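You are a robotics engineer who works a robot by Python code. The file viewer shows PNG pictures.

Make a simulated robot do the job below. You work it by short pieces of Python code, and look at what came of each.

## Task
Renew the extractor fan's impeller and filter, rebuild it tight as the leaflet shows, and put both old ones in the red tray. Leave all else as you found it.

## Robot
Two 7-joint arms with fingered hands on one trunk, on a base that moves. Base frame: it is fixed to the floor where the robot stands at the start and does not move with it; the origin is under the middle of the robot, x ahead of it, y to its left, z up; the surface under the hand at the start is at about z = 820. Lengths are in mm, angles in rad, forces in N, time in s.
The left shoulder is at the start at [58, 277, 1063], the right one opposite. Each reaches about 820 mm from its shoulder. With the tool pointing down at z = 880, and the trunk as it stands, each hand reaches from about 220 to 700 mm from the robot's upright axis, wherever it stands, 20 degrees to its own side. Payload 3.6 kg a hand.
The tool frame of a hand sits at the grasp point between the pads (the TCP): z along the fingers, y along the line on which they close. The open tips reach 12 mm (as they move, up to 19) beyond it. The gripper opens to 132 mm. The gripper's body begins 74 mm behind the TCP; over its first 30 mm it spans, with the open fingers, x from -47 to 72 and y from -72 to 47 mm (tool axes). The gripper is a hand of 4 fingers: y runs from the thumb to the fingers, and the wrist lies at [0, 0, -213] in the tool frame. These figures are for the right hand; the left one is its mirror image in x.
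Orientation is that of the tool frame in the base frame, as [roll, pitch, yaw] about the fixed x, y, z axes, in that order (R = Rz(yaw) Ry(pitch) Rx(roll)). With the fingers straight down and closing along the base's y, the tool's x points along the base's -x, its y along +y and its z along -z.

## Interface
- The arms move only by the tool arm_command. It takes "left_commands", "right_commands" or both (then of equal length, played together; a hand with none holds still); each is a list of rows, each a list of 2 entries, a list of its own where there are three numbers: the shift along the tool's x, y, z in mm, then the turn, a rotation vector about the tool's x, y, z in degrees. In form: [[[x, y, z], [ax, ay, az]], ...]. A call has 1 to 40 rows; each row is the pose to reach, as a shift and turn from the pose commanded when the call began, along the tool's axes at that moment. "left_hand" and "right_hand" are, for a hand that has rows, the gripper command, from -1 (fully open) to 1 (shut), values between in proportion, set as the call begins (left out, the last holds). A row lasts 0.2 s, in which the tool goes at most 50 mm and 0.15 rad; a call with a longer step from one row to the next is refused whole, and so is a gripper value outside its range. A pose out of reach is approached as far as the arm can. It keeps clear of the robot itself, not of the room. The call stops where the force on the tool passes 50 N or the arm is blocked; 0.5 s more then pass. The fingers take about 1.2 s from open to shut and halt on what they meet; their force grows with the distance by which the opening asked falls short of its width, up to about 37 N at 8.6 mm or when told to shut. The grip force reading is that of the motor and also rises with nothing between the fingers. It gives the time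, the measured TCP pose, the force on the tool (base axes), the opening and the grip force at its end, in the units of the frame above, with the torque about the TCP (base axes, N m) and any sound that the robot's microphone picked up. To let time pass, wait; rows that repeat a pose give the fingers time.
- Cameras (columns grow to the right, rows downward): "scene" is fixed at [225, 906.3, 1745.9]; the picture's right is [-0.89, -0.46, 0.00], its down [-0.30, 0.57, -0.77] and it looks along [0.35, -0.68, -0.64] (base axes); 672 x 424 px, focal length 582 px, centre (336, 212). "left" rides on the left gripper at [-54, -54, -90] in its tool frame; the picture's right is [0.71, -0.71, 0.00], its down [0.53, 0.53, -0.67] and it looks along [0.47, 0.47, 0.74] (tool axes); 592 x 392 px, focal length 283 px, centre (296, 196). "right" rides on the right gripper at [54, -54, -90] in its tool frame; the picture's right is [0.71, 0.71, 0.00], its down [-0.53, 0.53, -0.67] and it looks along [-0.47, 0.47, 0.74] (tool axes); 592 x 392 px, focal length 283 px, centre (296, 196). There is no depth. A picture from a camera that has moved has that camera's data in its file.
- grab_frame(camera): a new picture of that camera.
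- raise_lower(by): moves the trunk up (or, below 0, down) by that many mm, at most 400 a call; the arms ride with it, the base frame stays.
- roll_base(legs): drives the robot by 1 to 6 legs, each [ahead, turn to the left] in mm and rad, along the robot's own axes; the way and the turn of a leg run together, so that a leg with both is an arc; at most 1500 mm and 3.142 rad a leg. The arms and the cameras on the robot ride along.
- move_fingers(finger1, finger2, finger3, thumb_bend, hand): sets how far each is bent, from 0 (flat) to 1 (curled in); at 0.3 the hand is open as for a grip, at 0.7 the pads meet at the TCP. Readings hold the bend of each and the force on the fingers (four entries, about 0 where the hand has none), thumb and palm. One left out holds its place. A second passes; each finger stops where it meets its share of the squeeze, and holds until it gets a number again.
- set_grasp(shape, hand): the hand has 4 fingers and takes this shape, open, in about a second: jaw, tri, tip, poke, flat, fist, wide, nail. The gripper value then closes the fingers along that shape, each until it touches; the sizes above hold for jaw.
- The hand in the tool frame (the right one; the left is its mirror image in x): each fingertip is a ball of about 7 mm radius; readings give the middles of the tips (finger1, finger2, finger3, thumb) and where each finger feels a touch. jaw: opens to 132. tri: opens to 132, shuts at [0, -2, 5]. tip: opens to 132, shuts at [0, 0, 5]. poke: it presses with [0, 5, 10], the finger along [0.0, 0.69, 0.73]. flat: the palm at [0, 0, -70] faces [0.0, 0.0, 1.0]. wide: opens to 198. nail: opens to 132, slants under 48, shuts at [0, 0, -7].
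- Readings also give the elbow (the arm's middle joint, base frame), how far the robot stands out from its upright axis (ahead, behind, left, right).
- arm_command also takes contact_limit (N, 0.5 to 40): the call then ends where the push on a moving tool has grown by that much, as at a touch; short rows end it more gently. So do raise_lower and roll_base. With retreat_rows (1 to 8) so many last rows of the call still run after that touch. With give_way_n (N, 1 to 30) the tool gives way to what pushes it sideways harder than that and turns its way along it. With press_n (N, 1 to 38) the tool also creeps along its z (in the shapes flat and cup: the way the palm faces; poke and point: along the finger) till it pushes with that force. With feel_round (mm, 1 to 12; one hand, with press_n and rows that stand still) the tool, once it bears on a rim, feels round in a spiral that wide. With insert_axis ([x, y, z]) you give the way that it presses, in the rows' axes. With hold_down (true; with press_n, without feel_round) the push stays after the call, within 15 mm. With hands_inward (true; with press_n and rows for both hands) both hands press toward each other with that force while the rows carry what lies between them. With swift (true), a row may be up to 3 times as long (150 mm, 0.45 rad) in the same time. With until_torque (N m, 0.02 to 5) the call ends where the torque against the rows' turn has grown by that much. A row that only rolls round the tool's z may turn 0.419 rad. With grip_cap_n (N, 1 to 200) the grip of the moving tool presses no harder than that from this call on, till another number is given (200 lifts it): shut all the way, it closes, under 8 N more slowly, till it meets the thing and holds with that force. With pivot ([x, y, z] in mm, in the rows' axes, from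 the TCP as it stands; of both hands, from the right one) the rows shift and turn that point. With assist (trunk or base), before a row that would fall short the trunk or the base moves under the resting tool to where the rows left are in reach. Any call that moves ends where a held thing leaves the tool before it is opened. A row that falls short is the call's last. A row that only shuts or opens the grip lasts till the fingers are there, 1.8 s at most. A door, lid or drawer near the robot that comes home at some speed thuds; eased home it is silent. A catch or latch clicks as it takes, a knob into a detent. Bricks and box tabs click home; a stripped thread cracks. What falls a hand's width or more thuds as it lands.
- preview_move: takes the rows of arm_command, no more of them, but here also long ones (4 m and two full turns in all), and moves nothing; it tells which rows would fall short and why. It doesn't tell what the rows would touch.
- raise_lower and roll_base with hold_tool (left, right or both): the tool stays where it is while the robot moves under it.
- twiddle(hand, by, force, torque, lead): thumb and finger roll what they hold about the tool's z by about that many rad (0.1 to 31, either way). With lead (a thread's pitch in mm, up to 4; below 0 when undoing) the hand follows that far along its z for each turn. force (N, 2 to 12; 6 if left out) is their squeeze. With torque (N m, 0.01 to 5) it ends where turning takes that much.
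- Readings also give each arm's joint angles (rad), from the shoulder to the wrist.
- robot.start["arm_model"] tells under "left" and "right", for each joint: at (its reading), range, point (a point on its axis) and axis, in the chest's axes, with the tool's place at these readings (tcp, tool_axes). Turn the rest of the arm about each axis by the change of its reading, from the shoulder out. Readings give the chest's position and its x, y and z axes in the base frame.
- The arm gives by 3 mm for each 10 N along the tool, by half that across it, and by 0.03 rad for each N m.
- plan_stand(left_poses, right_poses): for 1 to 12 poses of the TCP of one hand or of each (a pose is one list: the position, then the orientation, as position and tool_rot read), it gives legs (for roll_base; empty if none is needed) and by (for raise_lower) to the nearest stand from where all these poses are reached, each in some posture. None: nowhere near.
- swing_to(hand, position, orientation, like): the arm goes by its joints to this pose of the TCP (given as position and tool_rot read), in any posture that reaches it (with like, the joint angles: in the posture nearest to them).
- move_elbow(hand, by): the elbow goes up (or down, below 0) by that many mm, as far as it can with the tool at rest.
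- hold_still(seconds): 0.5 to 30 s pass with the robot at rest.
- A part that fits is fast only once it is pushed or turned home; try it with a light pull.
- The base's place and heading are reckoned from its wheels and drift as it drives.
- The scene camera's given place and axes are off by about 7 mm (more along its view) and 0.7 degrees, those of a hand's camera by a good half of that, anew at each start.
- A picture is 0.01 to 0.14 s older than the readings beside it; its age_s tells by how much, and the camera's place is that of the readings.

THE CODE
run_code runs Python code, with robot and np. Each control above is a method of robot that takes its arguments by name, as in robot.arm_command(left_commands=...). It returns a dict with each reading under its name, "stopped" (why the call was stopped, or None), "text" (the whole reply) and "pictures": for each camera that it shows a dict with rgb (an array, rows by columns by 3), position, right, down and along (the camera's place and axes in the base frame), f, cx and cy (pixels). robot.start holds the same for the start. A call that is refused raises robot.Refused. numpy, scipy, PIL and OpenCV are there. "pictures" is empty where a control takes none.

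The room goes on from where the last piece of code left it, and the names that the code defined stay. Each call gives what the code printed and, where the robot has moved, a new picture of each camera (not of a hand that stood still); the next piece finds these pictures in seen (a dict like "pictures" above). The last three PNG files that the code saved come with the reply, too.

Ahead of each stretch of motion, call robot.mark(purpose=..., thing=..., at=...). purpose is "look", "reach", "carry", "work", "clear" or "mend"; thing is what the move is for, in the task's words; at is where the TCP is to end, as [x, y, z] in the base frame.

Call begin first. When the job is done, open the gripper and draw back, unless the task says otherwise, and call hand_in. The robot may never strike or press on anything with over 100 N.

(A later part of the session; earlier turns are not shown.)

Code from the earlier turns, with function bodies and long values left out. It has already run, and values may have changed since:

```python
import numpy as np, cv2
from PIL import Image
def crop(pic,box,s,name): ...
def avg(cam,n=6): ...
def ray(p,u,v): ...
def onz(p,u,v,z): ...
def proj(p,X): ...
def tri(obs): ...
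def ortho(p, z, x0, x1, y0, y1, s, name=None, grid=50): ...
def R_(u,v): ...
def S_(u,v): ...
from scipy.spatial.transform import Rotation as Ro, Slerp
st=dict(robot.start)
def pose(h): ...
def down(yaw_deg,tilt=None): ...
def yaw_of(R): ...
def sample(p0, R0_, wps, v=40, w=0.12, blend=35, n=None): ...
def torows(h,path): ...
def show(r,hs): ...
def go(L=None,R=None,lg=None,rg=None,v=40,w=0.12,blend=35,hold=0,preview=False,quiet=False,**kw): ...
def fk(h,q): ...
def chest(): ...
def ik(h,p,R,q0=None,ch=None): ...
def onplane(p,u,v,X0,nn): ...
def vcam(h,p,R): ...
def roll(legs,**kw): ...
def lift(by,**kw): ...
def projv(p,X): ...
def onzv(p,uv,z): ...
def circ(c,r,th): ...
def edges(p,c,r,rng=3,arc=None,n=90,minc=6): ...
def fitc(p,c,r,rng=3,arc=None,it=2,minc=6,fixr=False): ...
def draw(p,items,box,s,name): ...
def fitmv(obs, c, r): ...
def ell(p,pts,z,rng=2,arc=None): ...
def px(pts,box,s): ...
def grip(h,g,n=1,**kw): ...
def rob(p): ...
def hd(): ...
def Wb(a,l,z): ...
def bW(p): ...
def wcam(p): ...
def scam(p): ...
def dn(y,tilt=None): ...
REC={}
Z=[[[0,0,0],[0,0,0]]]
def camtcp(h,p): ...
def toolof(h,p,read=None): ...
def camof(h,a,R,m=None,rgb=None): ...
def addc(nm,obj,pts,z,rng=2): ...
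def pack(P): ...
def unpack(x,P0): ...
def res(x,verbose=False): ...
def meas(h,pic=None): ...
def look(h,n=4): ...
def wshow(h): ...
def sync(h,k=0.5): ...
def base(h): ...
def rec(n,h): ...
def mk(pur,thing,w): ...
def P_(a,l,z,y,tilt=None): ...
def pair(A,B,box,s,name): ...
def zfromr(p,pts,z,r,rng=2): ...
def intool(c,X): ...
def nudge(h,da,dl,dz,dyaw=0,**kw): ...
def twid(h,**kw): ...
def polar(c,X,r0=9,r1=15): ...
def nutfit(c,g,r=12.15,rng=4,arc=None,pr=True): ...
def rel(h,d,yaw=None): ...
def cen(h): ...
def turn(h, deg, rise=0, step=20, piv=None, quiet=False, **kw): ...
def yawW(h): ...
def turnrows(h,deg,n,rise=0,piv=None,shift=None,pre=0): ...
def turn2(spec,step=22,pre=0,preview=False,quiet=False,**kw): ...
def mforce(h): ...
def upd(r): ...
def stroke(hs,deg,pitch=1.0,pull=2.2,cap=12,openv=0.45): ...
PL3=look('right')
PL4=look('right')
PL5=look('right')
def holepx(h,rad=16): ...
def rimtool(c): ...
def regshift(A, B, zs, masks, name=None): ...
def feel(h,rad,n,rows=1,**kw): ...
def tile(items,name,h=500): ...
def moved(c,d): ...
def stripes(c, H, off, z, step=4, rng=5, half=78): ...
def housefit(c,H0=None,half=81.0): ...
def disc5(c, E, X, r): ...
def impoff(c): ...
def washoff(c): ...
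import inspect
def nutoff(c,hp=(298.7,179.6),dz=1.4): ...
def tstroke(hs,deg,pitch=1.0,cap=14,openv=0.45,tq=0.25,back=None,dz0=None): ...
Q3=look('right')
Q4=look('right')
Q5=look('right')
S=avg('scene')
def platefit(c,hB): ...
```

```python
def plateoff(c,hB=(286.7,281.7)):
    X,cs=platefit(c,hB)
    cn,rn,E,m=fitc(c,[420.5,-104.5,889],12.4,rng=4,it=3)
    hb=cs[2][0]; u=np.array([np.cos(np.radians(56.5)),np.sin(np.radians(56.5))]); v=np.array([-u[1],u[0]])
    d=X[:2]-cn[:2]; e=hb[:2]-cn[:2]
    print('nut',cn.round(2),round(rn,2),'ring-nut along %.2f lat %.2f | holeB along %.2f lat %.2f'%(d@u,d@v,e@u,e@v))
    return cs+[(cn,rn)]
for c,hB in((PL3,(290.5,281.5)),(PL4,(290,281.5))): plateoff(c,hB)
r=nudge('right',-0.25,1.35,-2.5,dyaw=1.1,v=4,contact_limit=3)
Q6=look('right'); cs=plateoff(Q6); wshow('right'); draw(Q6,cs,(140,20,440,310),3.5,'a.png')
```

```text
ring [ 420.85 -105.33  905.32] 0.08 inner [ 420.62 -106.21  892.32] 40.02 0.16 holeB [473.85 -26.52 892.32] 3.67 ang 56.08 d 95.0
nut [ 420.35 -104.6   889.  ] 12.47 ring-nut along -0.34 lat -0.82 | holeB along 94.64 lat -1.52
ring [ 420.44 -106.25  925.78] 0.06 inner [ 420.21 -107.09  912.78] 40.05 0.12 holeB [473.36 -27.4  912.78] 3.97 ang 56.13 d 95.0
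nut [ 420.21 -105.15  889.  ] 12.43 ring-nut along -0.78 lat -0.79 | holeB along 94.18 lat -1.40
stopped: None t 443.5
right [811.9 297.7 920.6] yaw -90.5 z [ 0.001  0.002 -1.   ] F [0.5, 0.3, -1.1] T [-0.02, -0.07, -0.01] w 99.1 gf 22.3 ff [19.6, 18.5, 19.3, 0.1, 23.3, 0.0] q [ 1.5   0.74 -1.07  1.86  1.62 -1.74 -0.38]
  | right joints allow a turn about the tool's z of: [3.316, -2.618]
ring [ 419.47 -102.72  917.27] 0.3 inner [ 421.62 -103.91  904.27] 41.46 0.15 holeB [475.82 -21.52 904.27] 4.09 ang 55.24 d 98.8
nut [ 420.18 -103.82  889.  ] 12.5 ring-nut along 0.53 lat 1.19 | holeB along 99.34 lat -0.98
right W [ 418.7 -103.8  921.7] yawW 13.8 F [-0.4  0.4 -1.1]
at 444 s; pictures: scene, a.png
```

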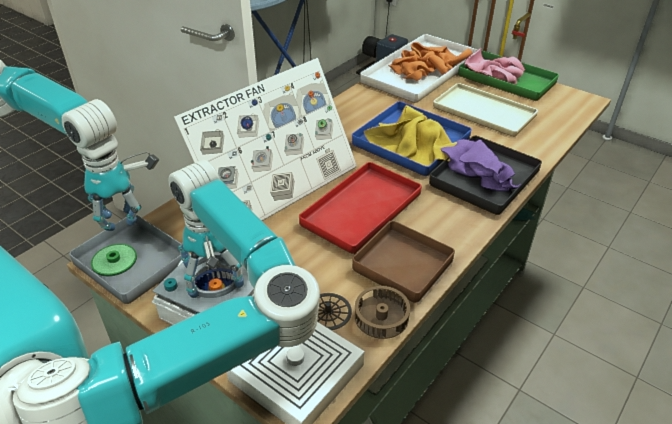

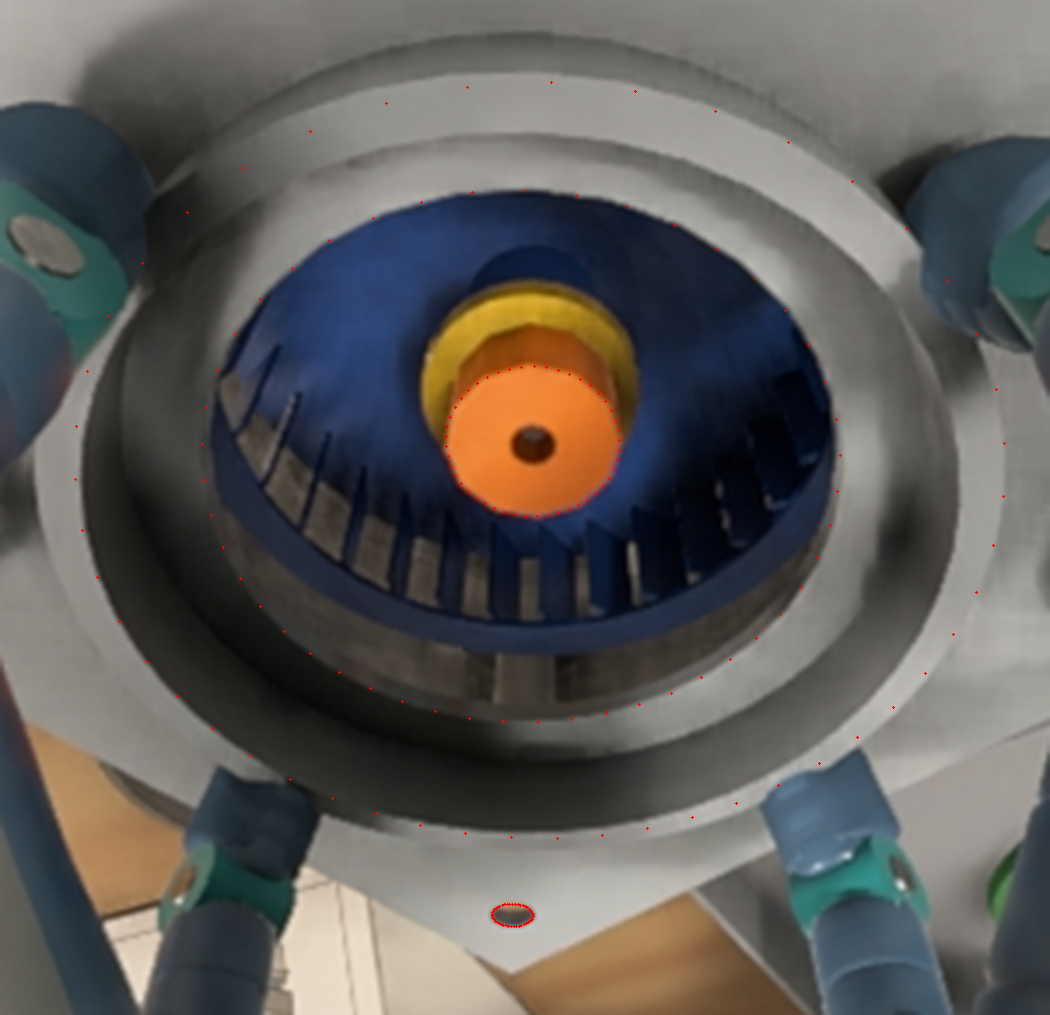

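```python
X5,cs5=platefit(Q5,(286.7,281.7))
tR=intool(Q5,X5); tB=intool(Q5,cs5[2][0]); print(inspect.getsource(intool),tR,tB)
def plateoff2(c):
    X=c['tcp']+c['R'].apply(tR); hb=c['tcp']+c['R'].apply(tB)
    cn,rn,E,m=fitc(c,[420.5,-104.5,889],12.4,rng=4,it=3)
    u=np.array([np.cos(np.radians(56.5)),np.sin(np.radians(56.5))]); v=np.array([-u[1],u[0]])
    d=X[:2]-cn[:2]; e=hb[:2]-cn[:2]
    print('ring',X.round(2),'nut',cn.round(2),round(rn,2),'ring-nut along %.2f lat %.2f | holeB along %.2f lat %.2f'%(d@u,d@v,e@u,e@v))
plateoff2(Q5);plateoff2(Q6)
# post B direction from its edges
for c in (PL4,Q5,Q6):
    g=c['rgb'].astype(float).sum(-1); v0={id(PL4):211,id(Q5):213,id(Q6):214}[id(c)]
    row=g[v0-3:v0+4,278:306].mean(0); print(np.round(row).astype(int))
```

```text
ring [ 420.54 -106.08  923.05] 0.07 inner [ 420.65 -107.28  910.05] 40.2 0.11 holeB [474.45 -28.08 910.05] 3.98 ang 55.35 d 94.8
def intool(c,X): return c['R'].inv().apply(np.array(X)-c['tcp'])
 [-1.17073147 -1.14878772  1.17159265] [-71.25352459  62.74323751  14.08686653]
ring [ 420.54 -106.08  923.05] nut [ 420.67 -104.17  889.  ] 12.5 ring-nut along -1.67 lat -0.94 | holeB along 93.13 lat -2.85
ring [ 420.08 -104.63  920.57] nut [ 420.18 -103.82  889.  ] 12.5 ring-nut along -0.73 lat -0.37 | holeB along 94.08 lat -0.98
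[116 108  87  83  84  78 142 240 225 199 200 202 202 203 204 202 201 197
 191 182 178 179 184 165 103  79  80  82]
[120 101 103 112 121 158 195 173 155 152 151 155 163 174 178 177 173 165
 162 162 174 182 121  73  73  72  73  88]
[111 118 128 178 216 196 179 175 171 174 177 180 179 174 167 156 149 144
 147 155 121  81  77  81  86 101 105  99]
at 444 s; pictures: none, as the robot has not moved
```

```python
mk('carry','plate',(419.5,-103.5,906))
p1=(rel('right',[-0.15,0.45,-1])[0],Ro.from_euler('z',0.35,degrees=True)*base('right')[1]); p2=(p1[0]+[0,0,-17],p1[1])
r=go(R=[p1,p2],v=4,blend=1,contact_limit=4)
Q7=look('right'); plateoff2(Q7); wshow('right'); crop(Q7,(140,20,440,310),3.5,'a.png')
```

```text
stopped: stopped in row 7 (right hand): the force on the tool changed by as much as was asked; the commanded pose now lies on the row's line, as far along as the tool got t 445.8
right [811.7 297.9 905.5] yaw -90.0 z [ 0.005  0.001 -1.   ] F [0.7, 0.5, -0.8] T [-0.1, -0.06, 0.04] w 99.0 gf 22.1 ff [19.9, 18.4, 19.7, 0.0, 23.3, 0.0] q [ 1.47  0.73 -1.09  1.86  1.59 -1.71 -0.39]
  | right joints allow a turn about the tool's z of: [3.316, -2.618]
  | stopped in row 7 (right hand): the force on the tool changed by as much as was asked; the commanded pose now lies on the row's line, as far along as the tool got
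ring [ 420.09 -104.08  905.03] nut [ 420.47 -104.48  889.  ] 12.57 ring-nut along 0.13 lat 0.54 | holeB along 94.97 lat 0.69
right W [ 418.7 -103.3  906.2] yawW 14.2 F [-0.7  0.6 -0.8]
at 446 s; pictures: scene, right, a.png
```

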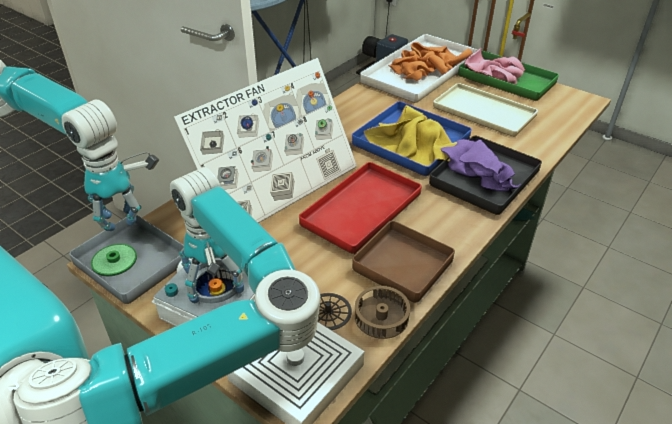

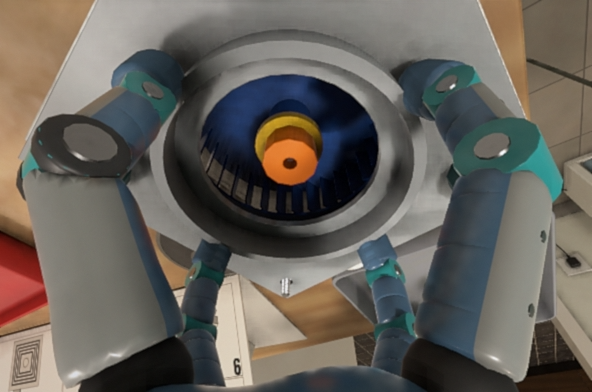

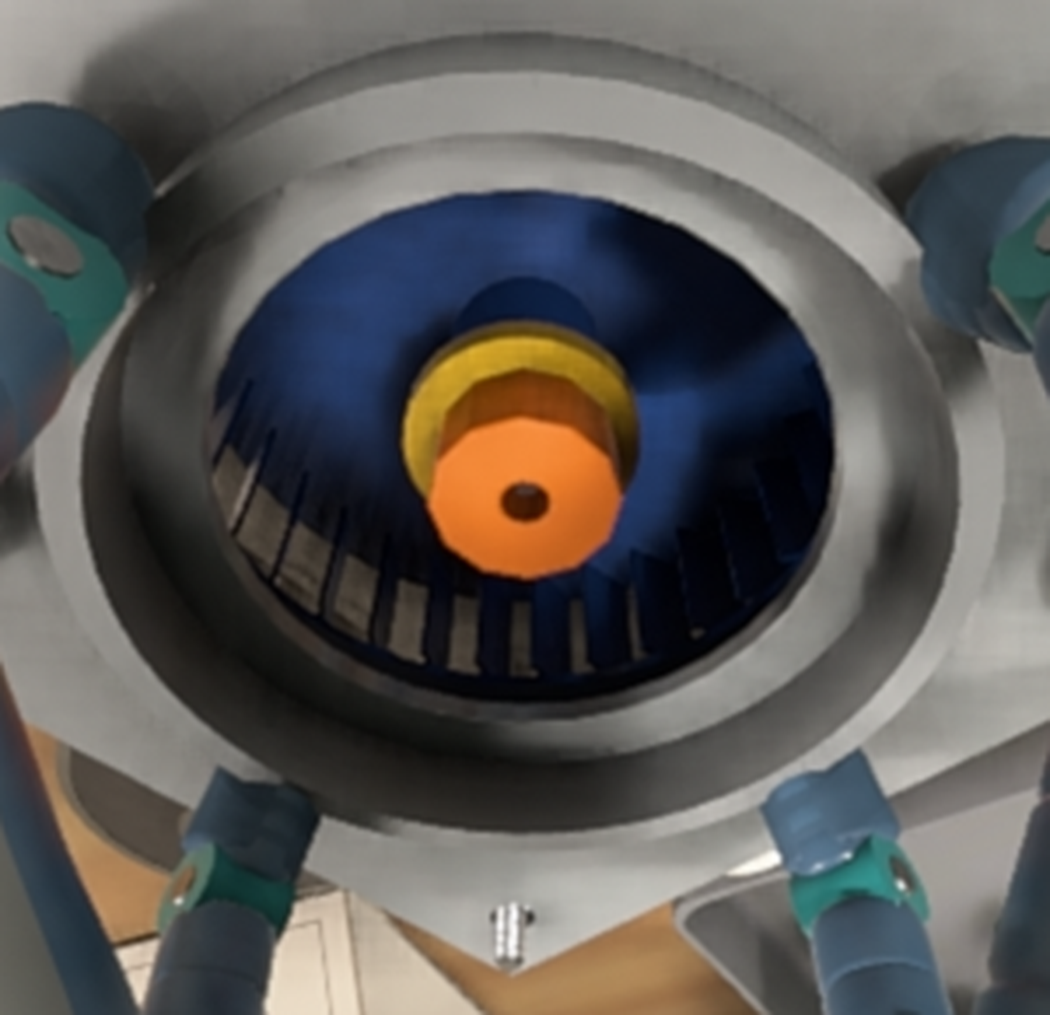

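```python
rec('plate_on2','right')
mk('clear','plate',(419,-103.5,945))
grip('right',-1)
go(R=[rel('right',[0,0,36])],v=25,quiet=True)
mk('reach','thumb nuts',(491,-149.8,928))
print(REC['nutA_park'],REC['nutB_park'],REC['nutA_free'],REC['nutB_free'])
a=dict(L=[P_(352,-20,965,90),P_(349.3,-60.5,945,102.5),P_(349.3,-60.5,928,102.5)],R=[P_(480,-143,950,85),P_(491,-149.8,940,102.5),P_(491,-149.8,928,102.5)],v=30,w=0.13,blend=15)
t=go(**a,preview=True)
if t.startswith('every'):
    r=go(**a,rg=0.42,lg=0.42)
    A1=look('right');B1=look('left');wshow('right');wshow('left')
```

```text
plate_on2 (array([ 418.67627281, -103.25622414,  906.21093773]), np.float64(14.20676530339506), 'right')
stopped: None t 447.1
right [811.7 296.9 905.9] yaw -90.0 z [ 0.001  0.004 -1.   ] F [-0.4, 1.1, -0.2] T [0.03, 0.01, -0.04] w 131.3 gf 0.0 ff [0.0, 0.0, 0.0, 0.0, 0.0, 0.1] q [ 1.47  0.73 -1.09  1.86  1.59 -1.71 -0.39]
  | right joints allow a turn about the tool's z of: [3.316, -2.618]
[[73.4, 0.2, 5.5], [0.1, 73.3, 5.1], [-73.4, -0.1, 4.5], [-0.9, -73.9, 4.7]]
(array([ 490.98112875, -149.78503892,  907.67566435]), np.float64(102.65118515497795), 'right') (array([349.27610771, -60.45181208, 906.12194836]), np.float64(102.53504389966247), 'left') (array([ 368.78181419, -187.44035528,  915.96521162]), np.float64(149.9195711236211), 'right') (array([473.17638777, -25.05227736, 914.74579486]), np.float64(150.9414183688623), 'left')
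every row is in reach
left fingertips at the last pose, as now bent (base frame): [[896.0, 353.0, 923.0], [871.0, 380.0, 924.0], [844.0, 355.0, 923.0], [870.0, 328.0, 923.0]]
right fingertips at the last pose, as now bent (base frame): [[676.0, 241.0, 922.0], [751.0, 312.0, 921.0], [822.0, 237.0, 922.0], [747.0, 166.0, 922.0]]
stopped: None t 451.4
left [871.1 354.4 929.3] yaw -1.7 z [ 0.002  0.002 -1.   ] F [-0.4, -0.7, -0.1] T [-0.03, -0.03, 0.01] w 36.3 gf 0.2 ff [0.0, 0.1, 0.0, 0.1, 0.1, 0.0] q [ 2.01  0.35 -1.48  1.65 -1.21  1.34  1.86]
right [749.  237.7 926.4] yaw -1.5 z [ 0.002 -0.006 -1.   ] F [0.2, 0.0, 0.0] T [0.03, 0.02, 0.0] w 39.2 gf 0.1 ff [0.1, 0.0, 0.0, 0.1, 0.0, 0.0] q [ 1.5   0.79 -1.08  1.62  1.6  -1.72 -2.23]
  | left joints allow a turn about the tool's z of: [4.887, -1.745]
  | right joints allow a turn about the tool's z of: [5.236, -0.698]
right W [ 491.5 -149.7  927.1] yawW 102.7 F [-0.   0.2  0. ]
left W [347.7 -59.6 929.2] yawW 102.5 F [ 0.8 -0.2 -0.1]
at 451 s; pictures: scene, right, left
```

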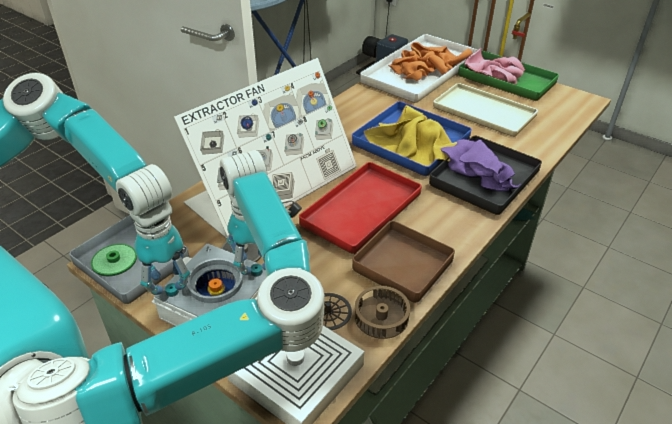

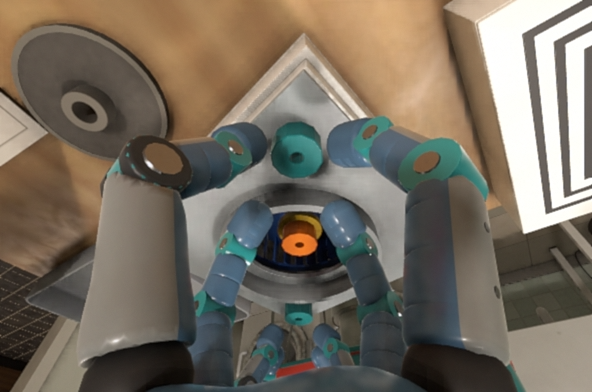

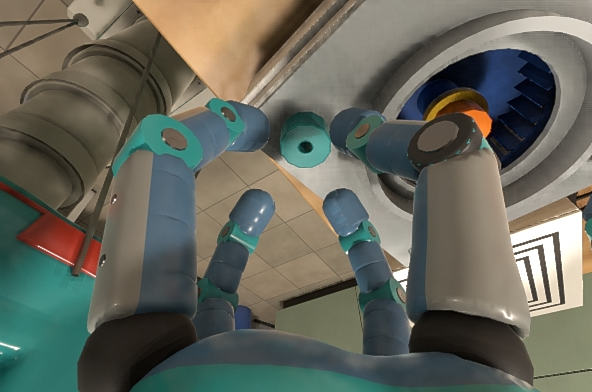

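```python
ca,Xa,csa=nutfit(A1,onz(A1,296.5,157,904.6)); cb,Xb,csb=nutfit(B1,onz(B1,305,147,903.6))
ha=fitc(A1,ca,3.2,rng=2.5); hb=fitc(B1,cb,3.2,rng=2.5); print(ha[:2],hb[:2])
draw(A1,csa+[ha[:2]],(230,90,370,230),6,'a.png');draw(B1,csb+[hb[:2]],(230,90,370,230),6,'b.png')
print(A1['tcp'],B1['tcp'],bW(base('right')[0]),bW(base('left')[0]))
```

```text
nut [ 490.92 -150.19  904.6 ] r 12.19 res 0.14 | by size [ 491.13 -150.33  904.97] tool [ 0.39  0.8  22.5 ] [ 0.56  0.63 22.14] px [296.6 158.1]
nut [350.21 -62.21 903.6 ] r 11.92 res 0.14 | by size [349.52 -63.44 901.37] tool [ 3.19 -1.93 25.63] [ 4.25 -0.99 27.85] px [305.8 148.2]
(array([ 490.79480864, -150.44383791,  904.6       ]), np.float64(3.250637088741282)) (array([350.35524634, -61.8890399 , 903.6       ]), np.float64(3.3563202961221705))
[ 491.50884441 -149.67645073  927.10580246] [347.67489174 -59.56674886 929.23641908] [ 491.  -149.8  928. ] [349.3 -60.5 928. ]
at 451 s; pictures: a.png, b.png
```

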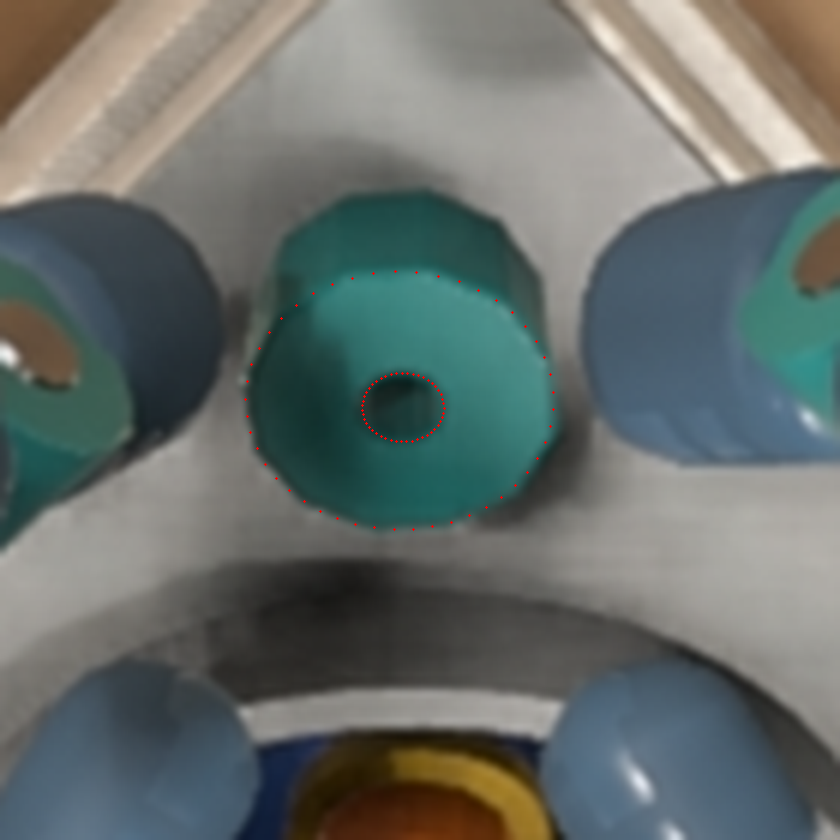

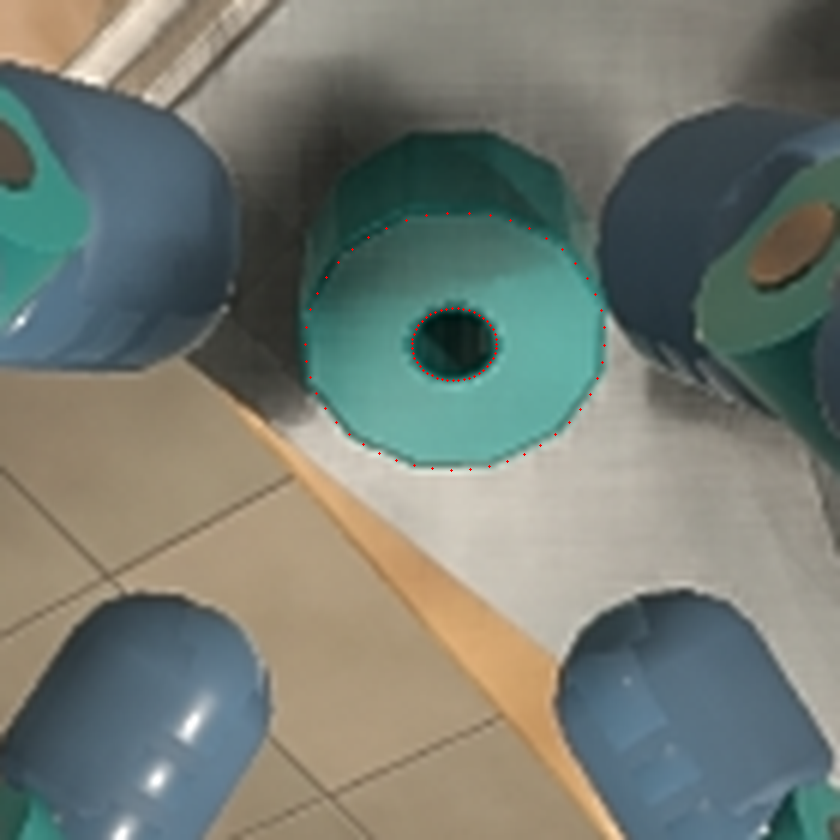

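```python
mk('reach','thumb nuts',(490.6,-150.3,906.5))
r=go(L=[P_(351.0,-62.7,918,102.5),P_(351.0,-62.7,904.3,102.5)],R=[P_(490.6,-150.3,918,102.5),P_(490.6,-150.3,907,102.5)],v=8,blend=4,contact_limit=4)
A2=look('right');B2=look('left');wshow('right');wshow('left')
ca,Xa,csa=nutfit(A2,[490.9,-150.2,904.6]); cb,Xb,csb=nutfit(B2,[350.2,-62.2,903])
draw(A2,csa,(230,110,370,250),6,'a.png');draw(B2,csb,(230,110,370,250),6,'b.png')
```

```text
stopped: None t 452.9
left [868.  352.2 905.3] yaw -1.8 z [ 0.002  0.001 -1.   ] F [-0.2, 0.3, -0.3] T [0.02, 0.03, 0.01] w 36.3 gf 0.2 ff [0.0, 0.0, 0.1, 0.0, 0.1, 0.0] q [ 1.98  0.32 -1.52  1.64 -1.25  1.31  1.86]
right [749.3 238.9 907.7] yaw -1.6 z [ 0.002 -0.005 -1.   ] F [-0.7, -0.8, 0.2] T [0.02, 0.02, -0.01] w 39.2 gf 0.0 ff [0.0, 0.0, 0.1, 0.1, 0.0, 0.0] q [ 1.47  0.79 -1.1   1.63  1.57 -1.69 -2.22]
  | left joints allow a turn about the tool's z of: [4.887, -1.571]
  | right joints allow a turn about the tool's z of: [5.236, -0.698]
right W [ 491.1 -149.9  907.4] yawW 102.6 F [ 0.9 -0.5  0.2]
left W [350.8 -62.4 905.1] yawW 102.4 F [-0.2 -0.3 -0.3]
nut [ 490.58 -149.07  904.6 ] r 12.38 res 0.18 | by size [ 491.79 -149.88  906.35] tool [-0.96  0.38  2.76] [ 0.08 -0.63  1.02] px [293.7 185.7]
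nut [349.76 -62.76 903.  ] r 12.12 res 0.13 | by size [349.66 -62.91 902.78] tool [0.12 1.13 2.1 ] [0.24 1.25 2.32] px [296.7 178.8]
at 453 s; pictures: scene, right, left, a.png, b.png
```

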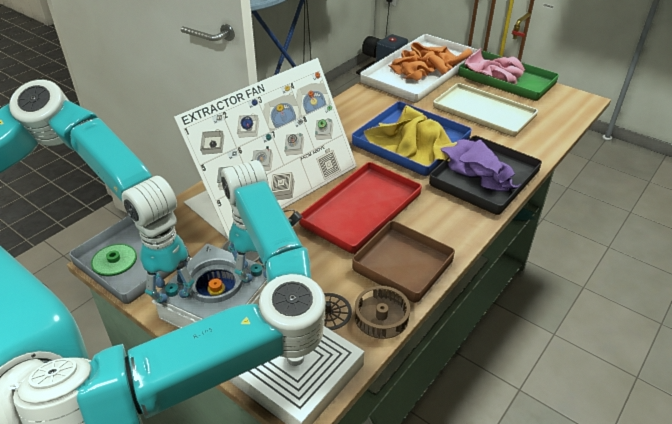

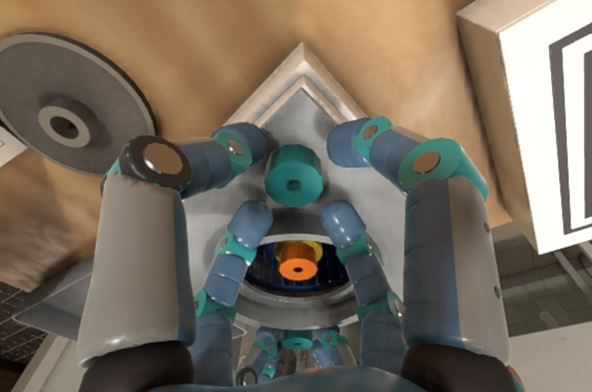

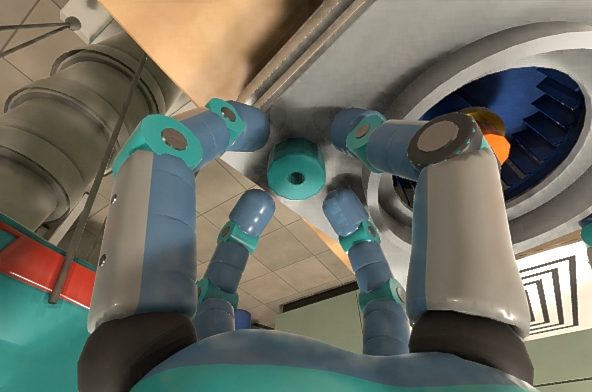

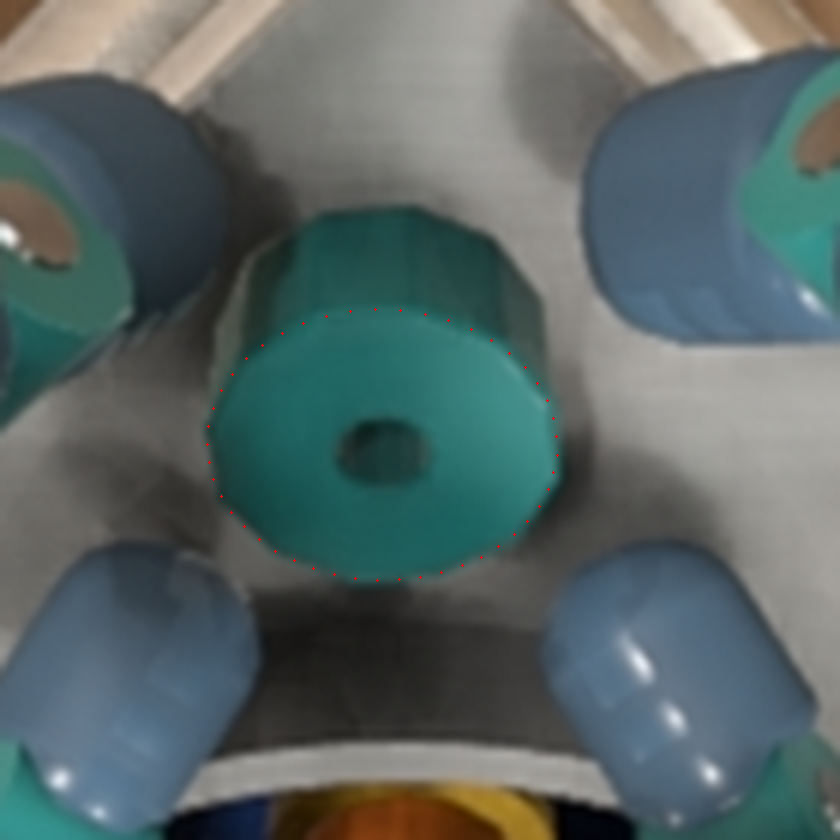

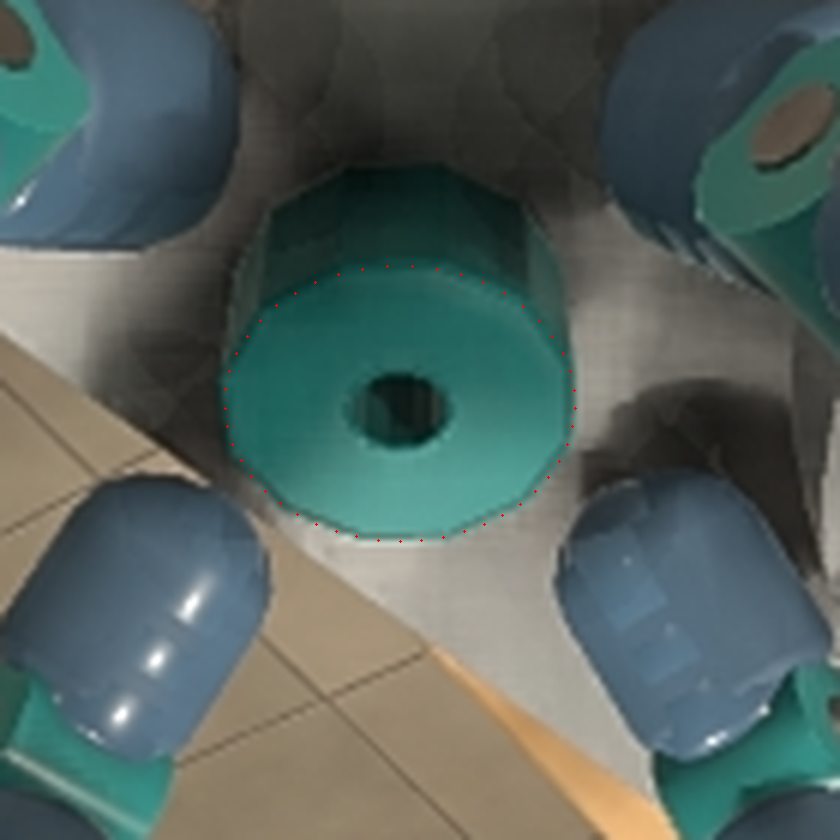

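```python
r=go(L=[rel('left',[-0.8,-0.2,0])],R=[rel('right',[0,0.3,-1.0])],v=5,quiet=True)
r=upd(robot.arm_command(grip_cap_n=12,left_commands=Z*2,right_commands=Z*2,left_hand=1,right_hand=1)); print(cen('left'),cen('right'),st['left_grip_width'],st['right_grip_width'],st['left_finger forces'],st['right_finger forces'])
mk('carry','thumb nuts',(368.5,-187.3,919))
a=dict(L=[rel('left',[0,0,30]),P_(395,-18,936,125),P_(472.6,-25.2,936,150),P_(472.6,-25.2,918,150)],R=[rel('right',[0,0,30]),P_(445,-193,936,125),P_(368.5,-187.3,936,150),P_(368.5,-187.3,919.5,150)],v=22,blend=14)
t=go(**a,preview=True)
if t.startswith('every'):
    r=go(**a)
    A3=look('right');B3=look('left');wshow('right');wshow('left')
    crop(A3,(200,80,400,280),5,'a.png');crop(B3,(200,80,400,280),5,'b.png')
```

```text
[-0.05  0.5   0.  ] [-0.2   1.45  0.  ] 20.2 19.2 [10.5, 10.2, 10.3, 0.1, 9.9, 0.1] [9.5, 11.1, 9.7, 0.0, 11.4, 0.0]
every row is in reach
left fingertips at the last pose, as now bent (base frame): [[885.0, 237.0, 914.0], [863.0, 237.0, 914.0], [863.0, 214.0, 914.0], [885.0, 215.0, 915.0]]
right fingertips at the last pose, as now bent (base frame): [[731.0, 355.0, 912.0], [730.0, 379.0, 912.0], [754.0, 378.0, 913.0], [753.0, 357.0, 912.0]]
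stopped: None t 457.8
left [873.  225.3 919.1] yaw 45.5 z [ 0.    -0.005 -1.   ] F [-0.1, -0.2, -0.6] T [0.03, 0.03, 0.0] w 20.2 gf 11.8 ff [10.5, 10.2, 10.4, 0.1, 9.9, 0.0] q [ 1.96  0.36 -1.62  1.26 -1.16  1.36  2.26]
right [743.2 367.9 917. ] yaw 45.7 z [ 0.002 -0.006 -1.   ] F [-0.2, -0.5, -0.6] T [0.0, 0.01, 0.02] w 19.2 gf 11.9 ff [9.6, 11.0, 9.6, 0.0, 11.5, 0.0] q [ 1.36  1.03 -1.    2.19  1.67 -1.71 -2.74]
  | left joints allow a turn about the tool's z of: [5.236, -1.047]
  | right joints allow a turn about the tool's z of: [5.76, -0.175]
right W [ 367.2 -187.   917.3] yawW 149.9 F [ 0.5 -0.1 -0.6]
left W [472.7 -25.2 919. ] yawW 149.7 F [ 0.2 -0.  -0.6]
at 458 s; pictures: scene, right, left, a.png, b.png
```

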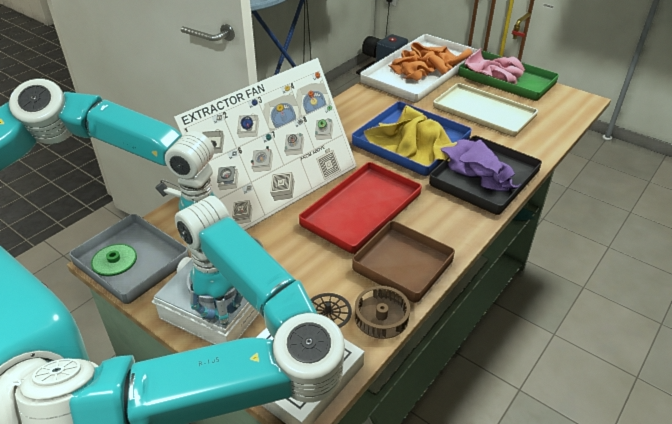

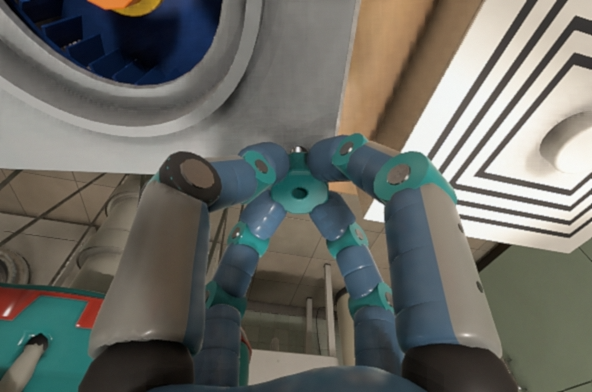

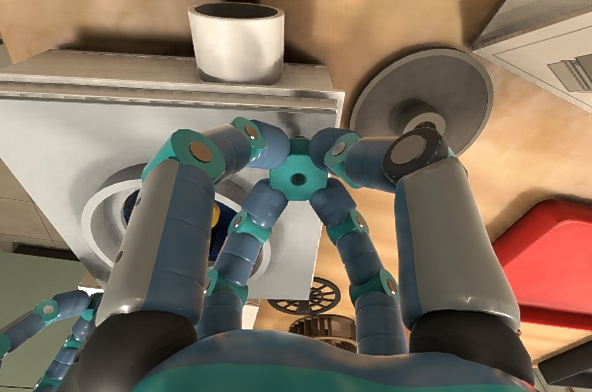

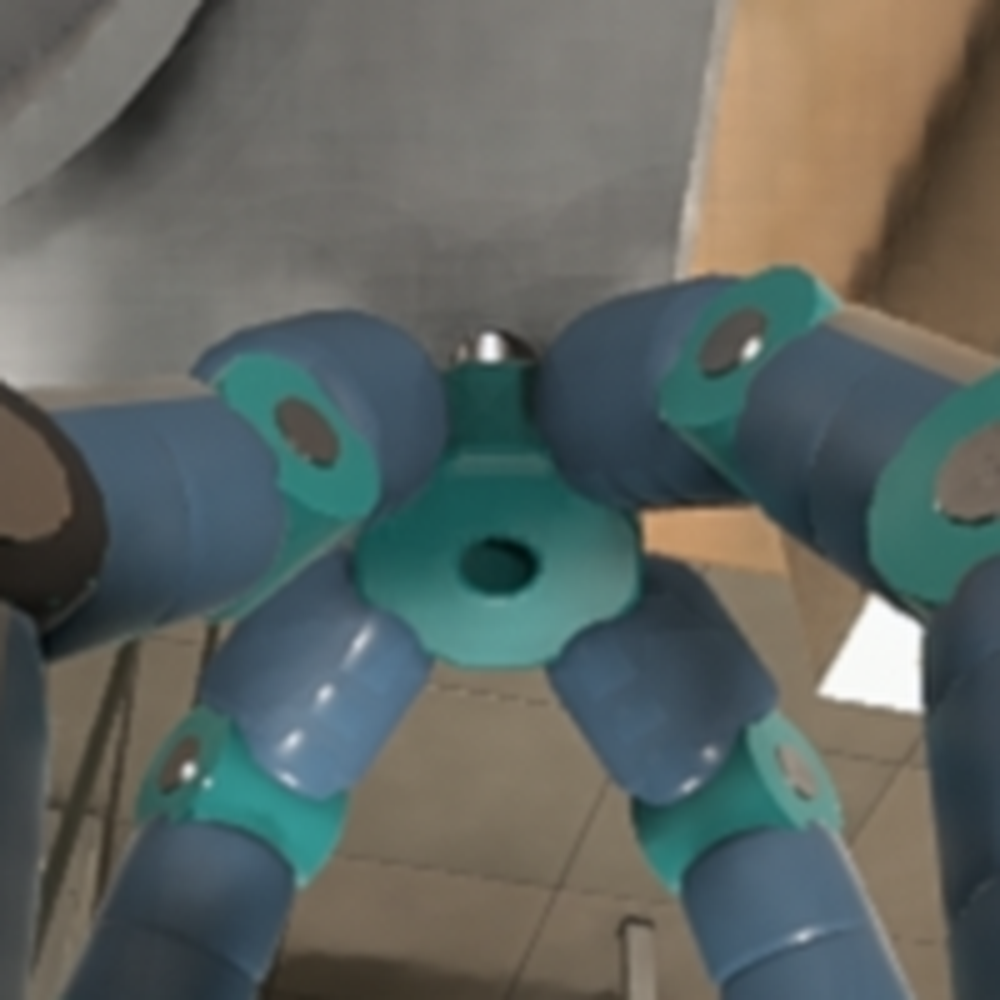

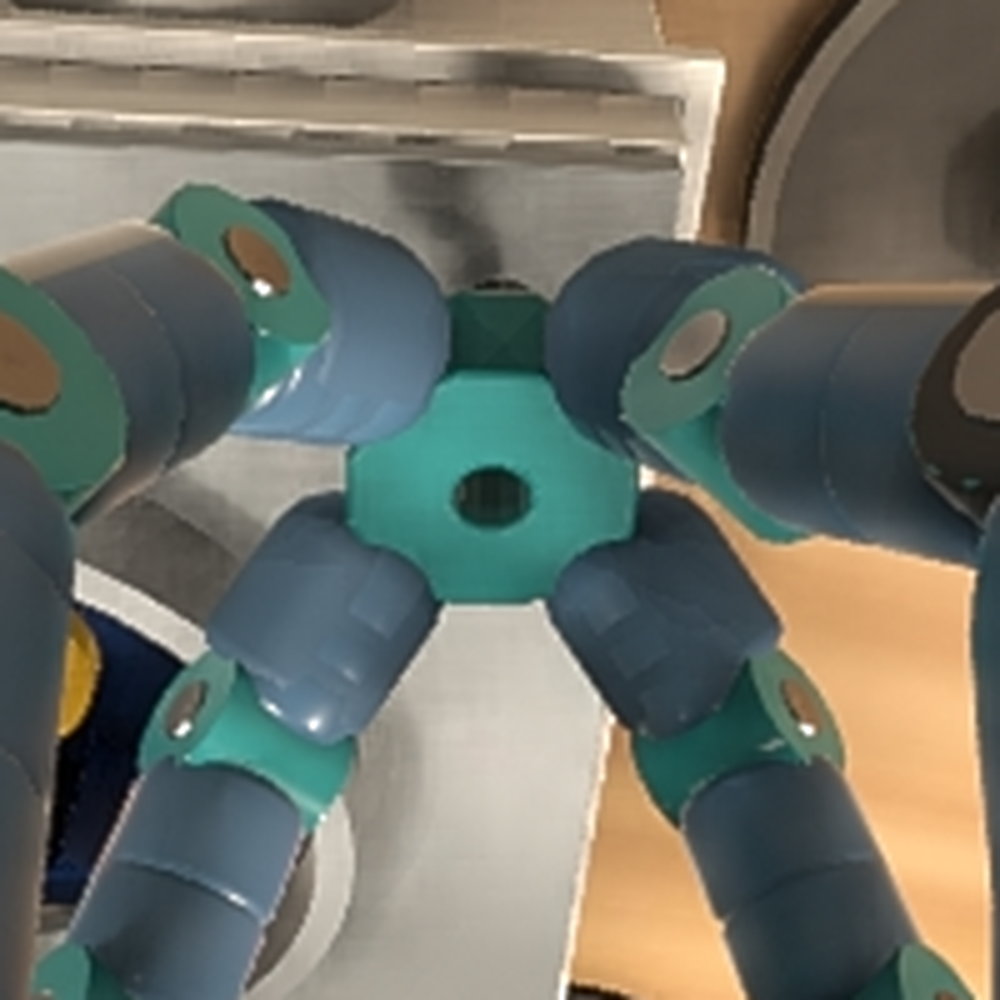

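```python
ca,Xa,csa=nutfit(A3,onz(A3,299.6,193.2,A3['tcp'][2]+1),rng=2.5,r=12.25); cb,Xb,csb=nutfit(B3,onz(B3,298.6,179.3,B3['tcp'][2]-1.4),rng=2.5,r=12.1)
def ringfit(c,z=905.3,rng=5):
    return zfromr(c,projv(c,circ([420,-105.3,z],54.7,np.radians([0,90,180,250]))),z,54.7,rng=rng)
RA,E,m=ringfit(A3); print('ringA',RA,m,len(E)); RB,E2,m=ringfit(B3,903.5); print('ringB',RB,m,len(E2))
draw(A3,csa+[(RA,54.7),E],(0,0,400,280),3,'a.png');draw(B3,csb+[(RB,54.7),E2],(40,60,400,320),3,'b.png')
for z in(891,892,893): print(z,onz(A3,298,146.2,z).round(2),onz(B3,299.6,136.2,z-1.5).round(2))
print(A3['position'],B3['position'])
crop(A3,(280,135,320,165),25,'c.png')
```

```text
nut [ 365.9  -189.47  918.26] r 11.74 res 0.25 | by size [ 362.68 -190.38  914.4 ] tool [ 0.16  2.76 -1.02] [-2.18  5.19  2.82] px [299.6 193.1]
nut [472.84 -25.8  917.58] r 12.21 res 0.25 | by size [472.66 -25.15 918.42] tool [0.45 0.43 1.4 ] [-0.03 -0.04  0.56] px [298.4 179.4]
ringA [ 420.22534589 -107.06943027  905.25067073] 0.04593202130815044 32
ringB [ 420.84827595 -108.24155387  901.95161462] 0.11935896884938302 61
891 [ 371.48 -187.35  891.  ] [472.57 -21.74 889.5 ]
892 [ 372.07 -187.18  892.  ] [472.41 -21.18 890.5 ]
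893 [ 372.66 -187.02  893.  ] [472.24 -20.63 891.5 ]
[ 440.32540397 -168.42448905 1007.57333013] [ 453.26838369   44.63274814 1009.23180715]
at 458 s; pictures: a.png, b.png, c.png
```

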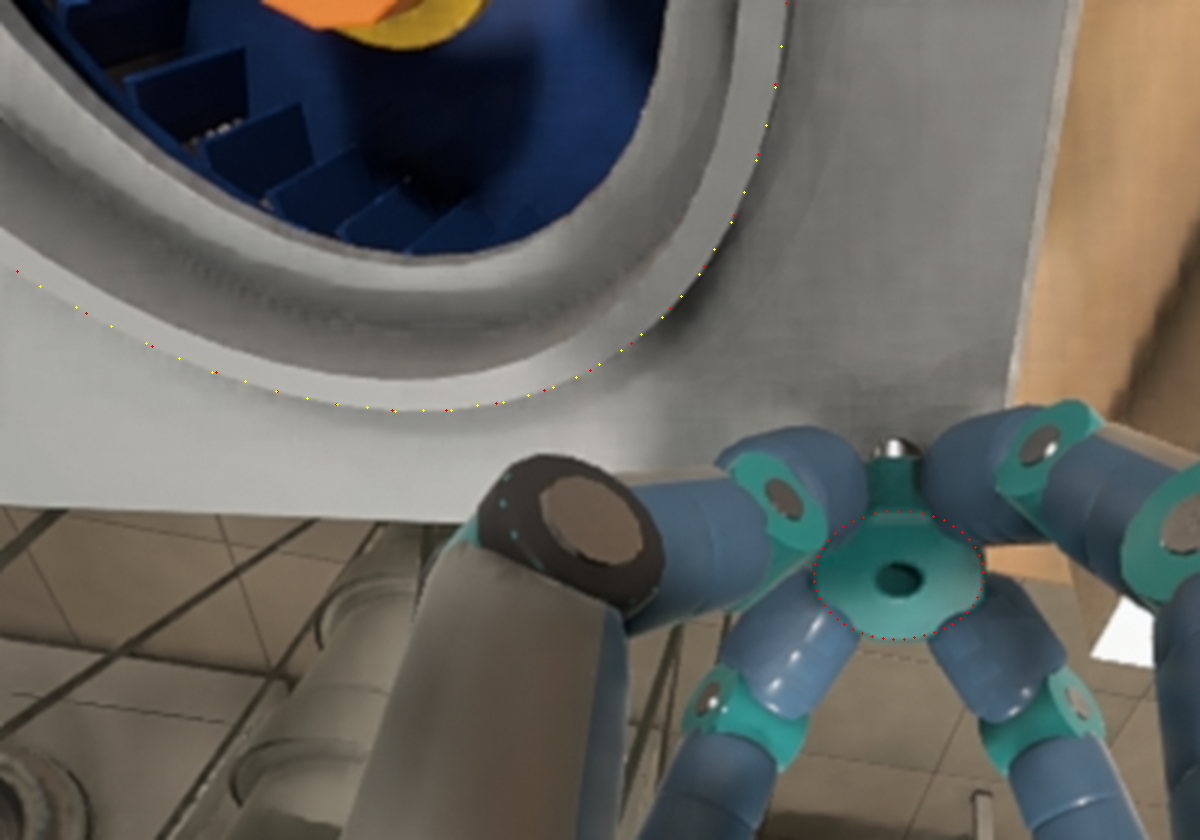

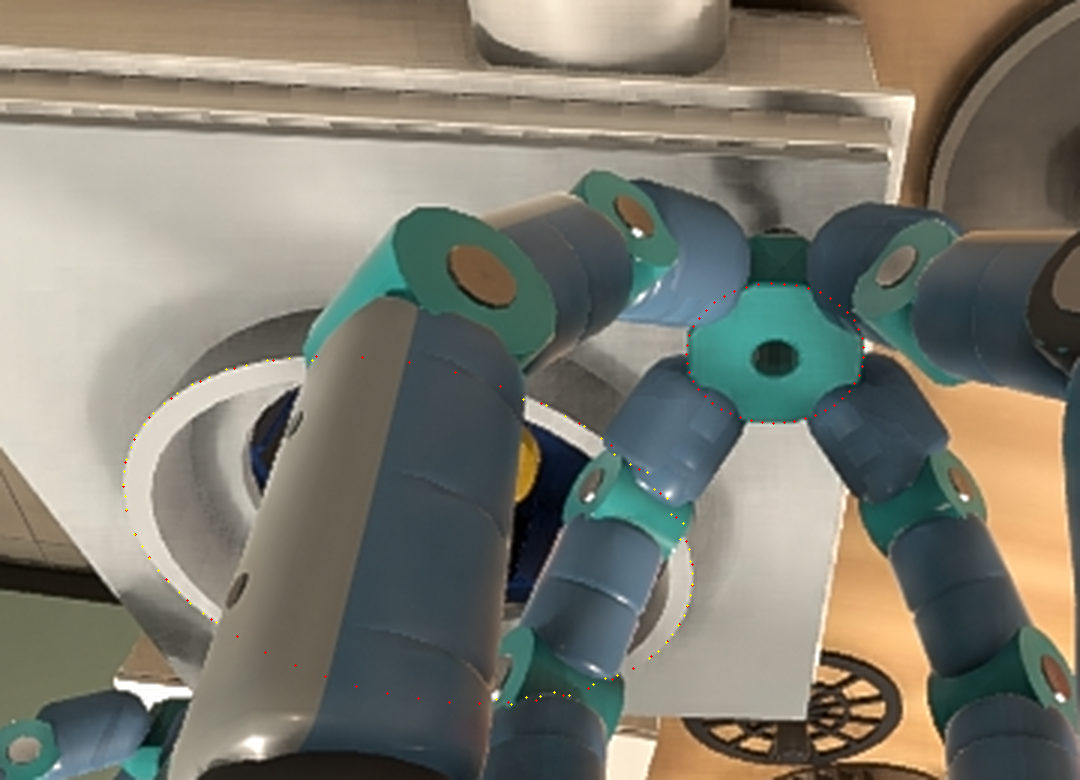

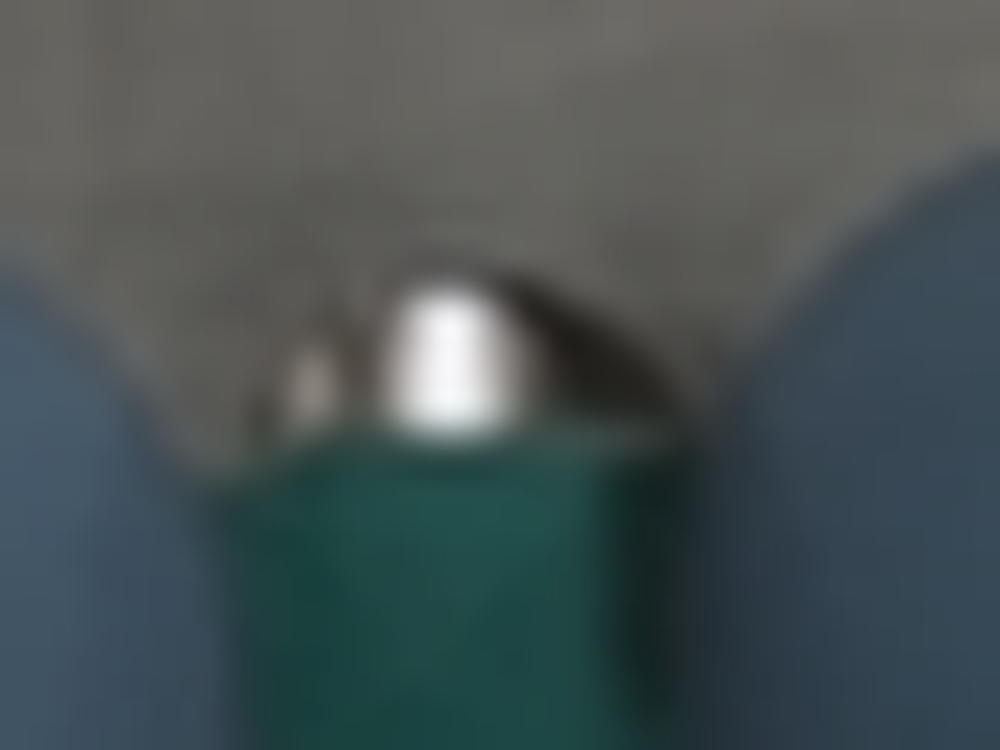

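```python
for h in('right','left'): print(st[h+'_fingertips'],st[h+'_touch'],cen(h),st[h+'_finger forces'])
def nutmodel(c,x,r=12.45,hh=12.4):
    # x: tool xyz of top centre, tilt rx, ry (deg), spin
    Rn=Ro.from_rotvec(np.radians([x[3],x[4],0]))
    t=np.radians(x[5]+30*np.arange(13))
    top=np.c_[r*np.cos(t),r*np.sin(t),0*t]; bot=top+[0,0,hh]
    f=lambda P:projv(c,c['tcp']+c['R'].apply(Rn.apply(P)+x[:3]))
    return f(top),f(bot)
def drawm(c,x,name,box=(255,130,345,225),s=10):
    im=np.array(Image.fromarray(c['rgb']).crop(box).resize(((box[2]-box[0])*s,(box[3]-box[1])*s),Image.LANCZOS))
    im=(255*(im/255)**.7).astype(np.uint8)
    for U,col in zip(nutmodel(c,np.array(x,float)),((255,0,0),(255,255,0))):
        cv2.polylines(im,[((U-box[:2])*s).astype(np.int32)],False,col,1)
    Image.fromarray(im).save(name)
drawm(A2,[-0.45,-0.1,1.9,0,0,0],'a.png'); drawm(A3,[-1.3,4.3,1.5,0,0,0],'b.png')
```

```text
[[16.2, -0.2, 5.0], [0.0, 16.6, 5.0], [-16.6, 0.3, 4.2], [0.1, -13.7, 5.7]] [[11.9, -0.3, 4.5], [-0.4, 12.5, 5.0], [-12.7, -0.4, 4.6], [-0.2, -10.3, 3.7]] [-0.2   1.45  0.  ] [9.6, 11.0, 9.6, 0.0, 11.5, 0.0]
[[-15.7, 0.0, 5.4], [0.1, 16.1, 4.2], [15.6, -0.3, 5.2], [-0.2, -15.3, 4.3]] [[-12.0, 0.0, 4.6], [-0.7, 11.6, 4.5], [12.0, -0.6, 5.3], [0.2, -10.6, 4.3]] [-0.05  0.4   0.  ] [10.5, 10.2, 10.4, 0.1, 9.9, 0.0]
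at 458 s; pictures: a.png, b.png
```

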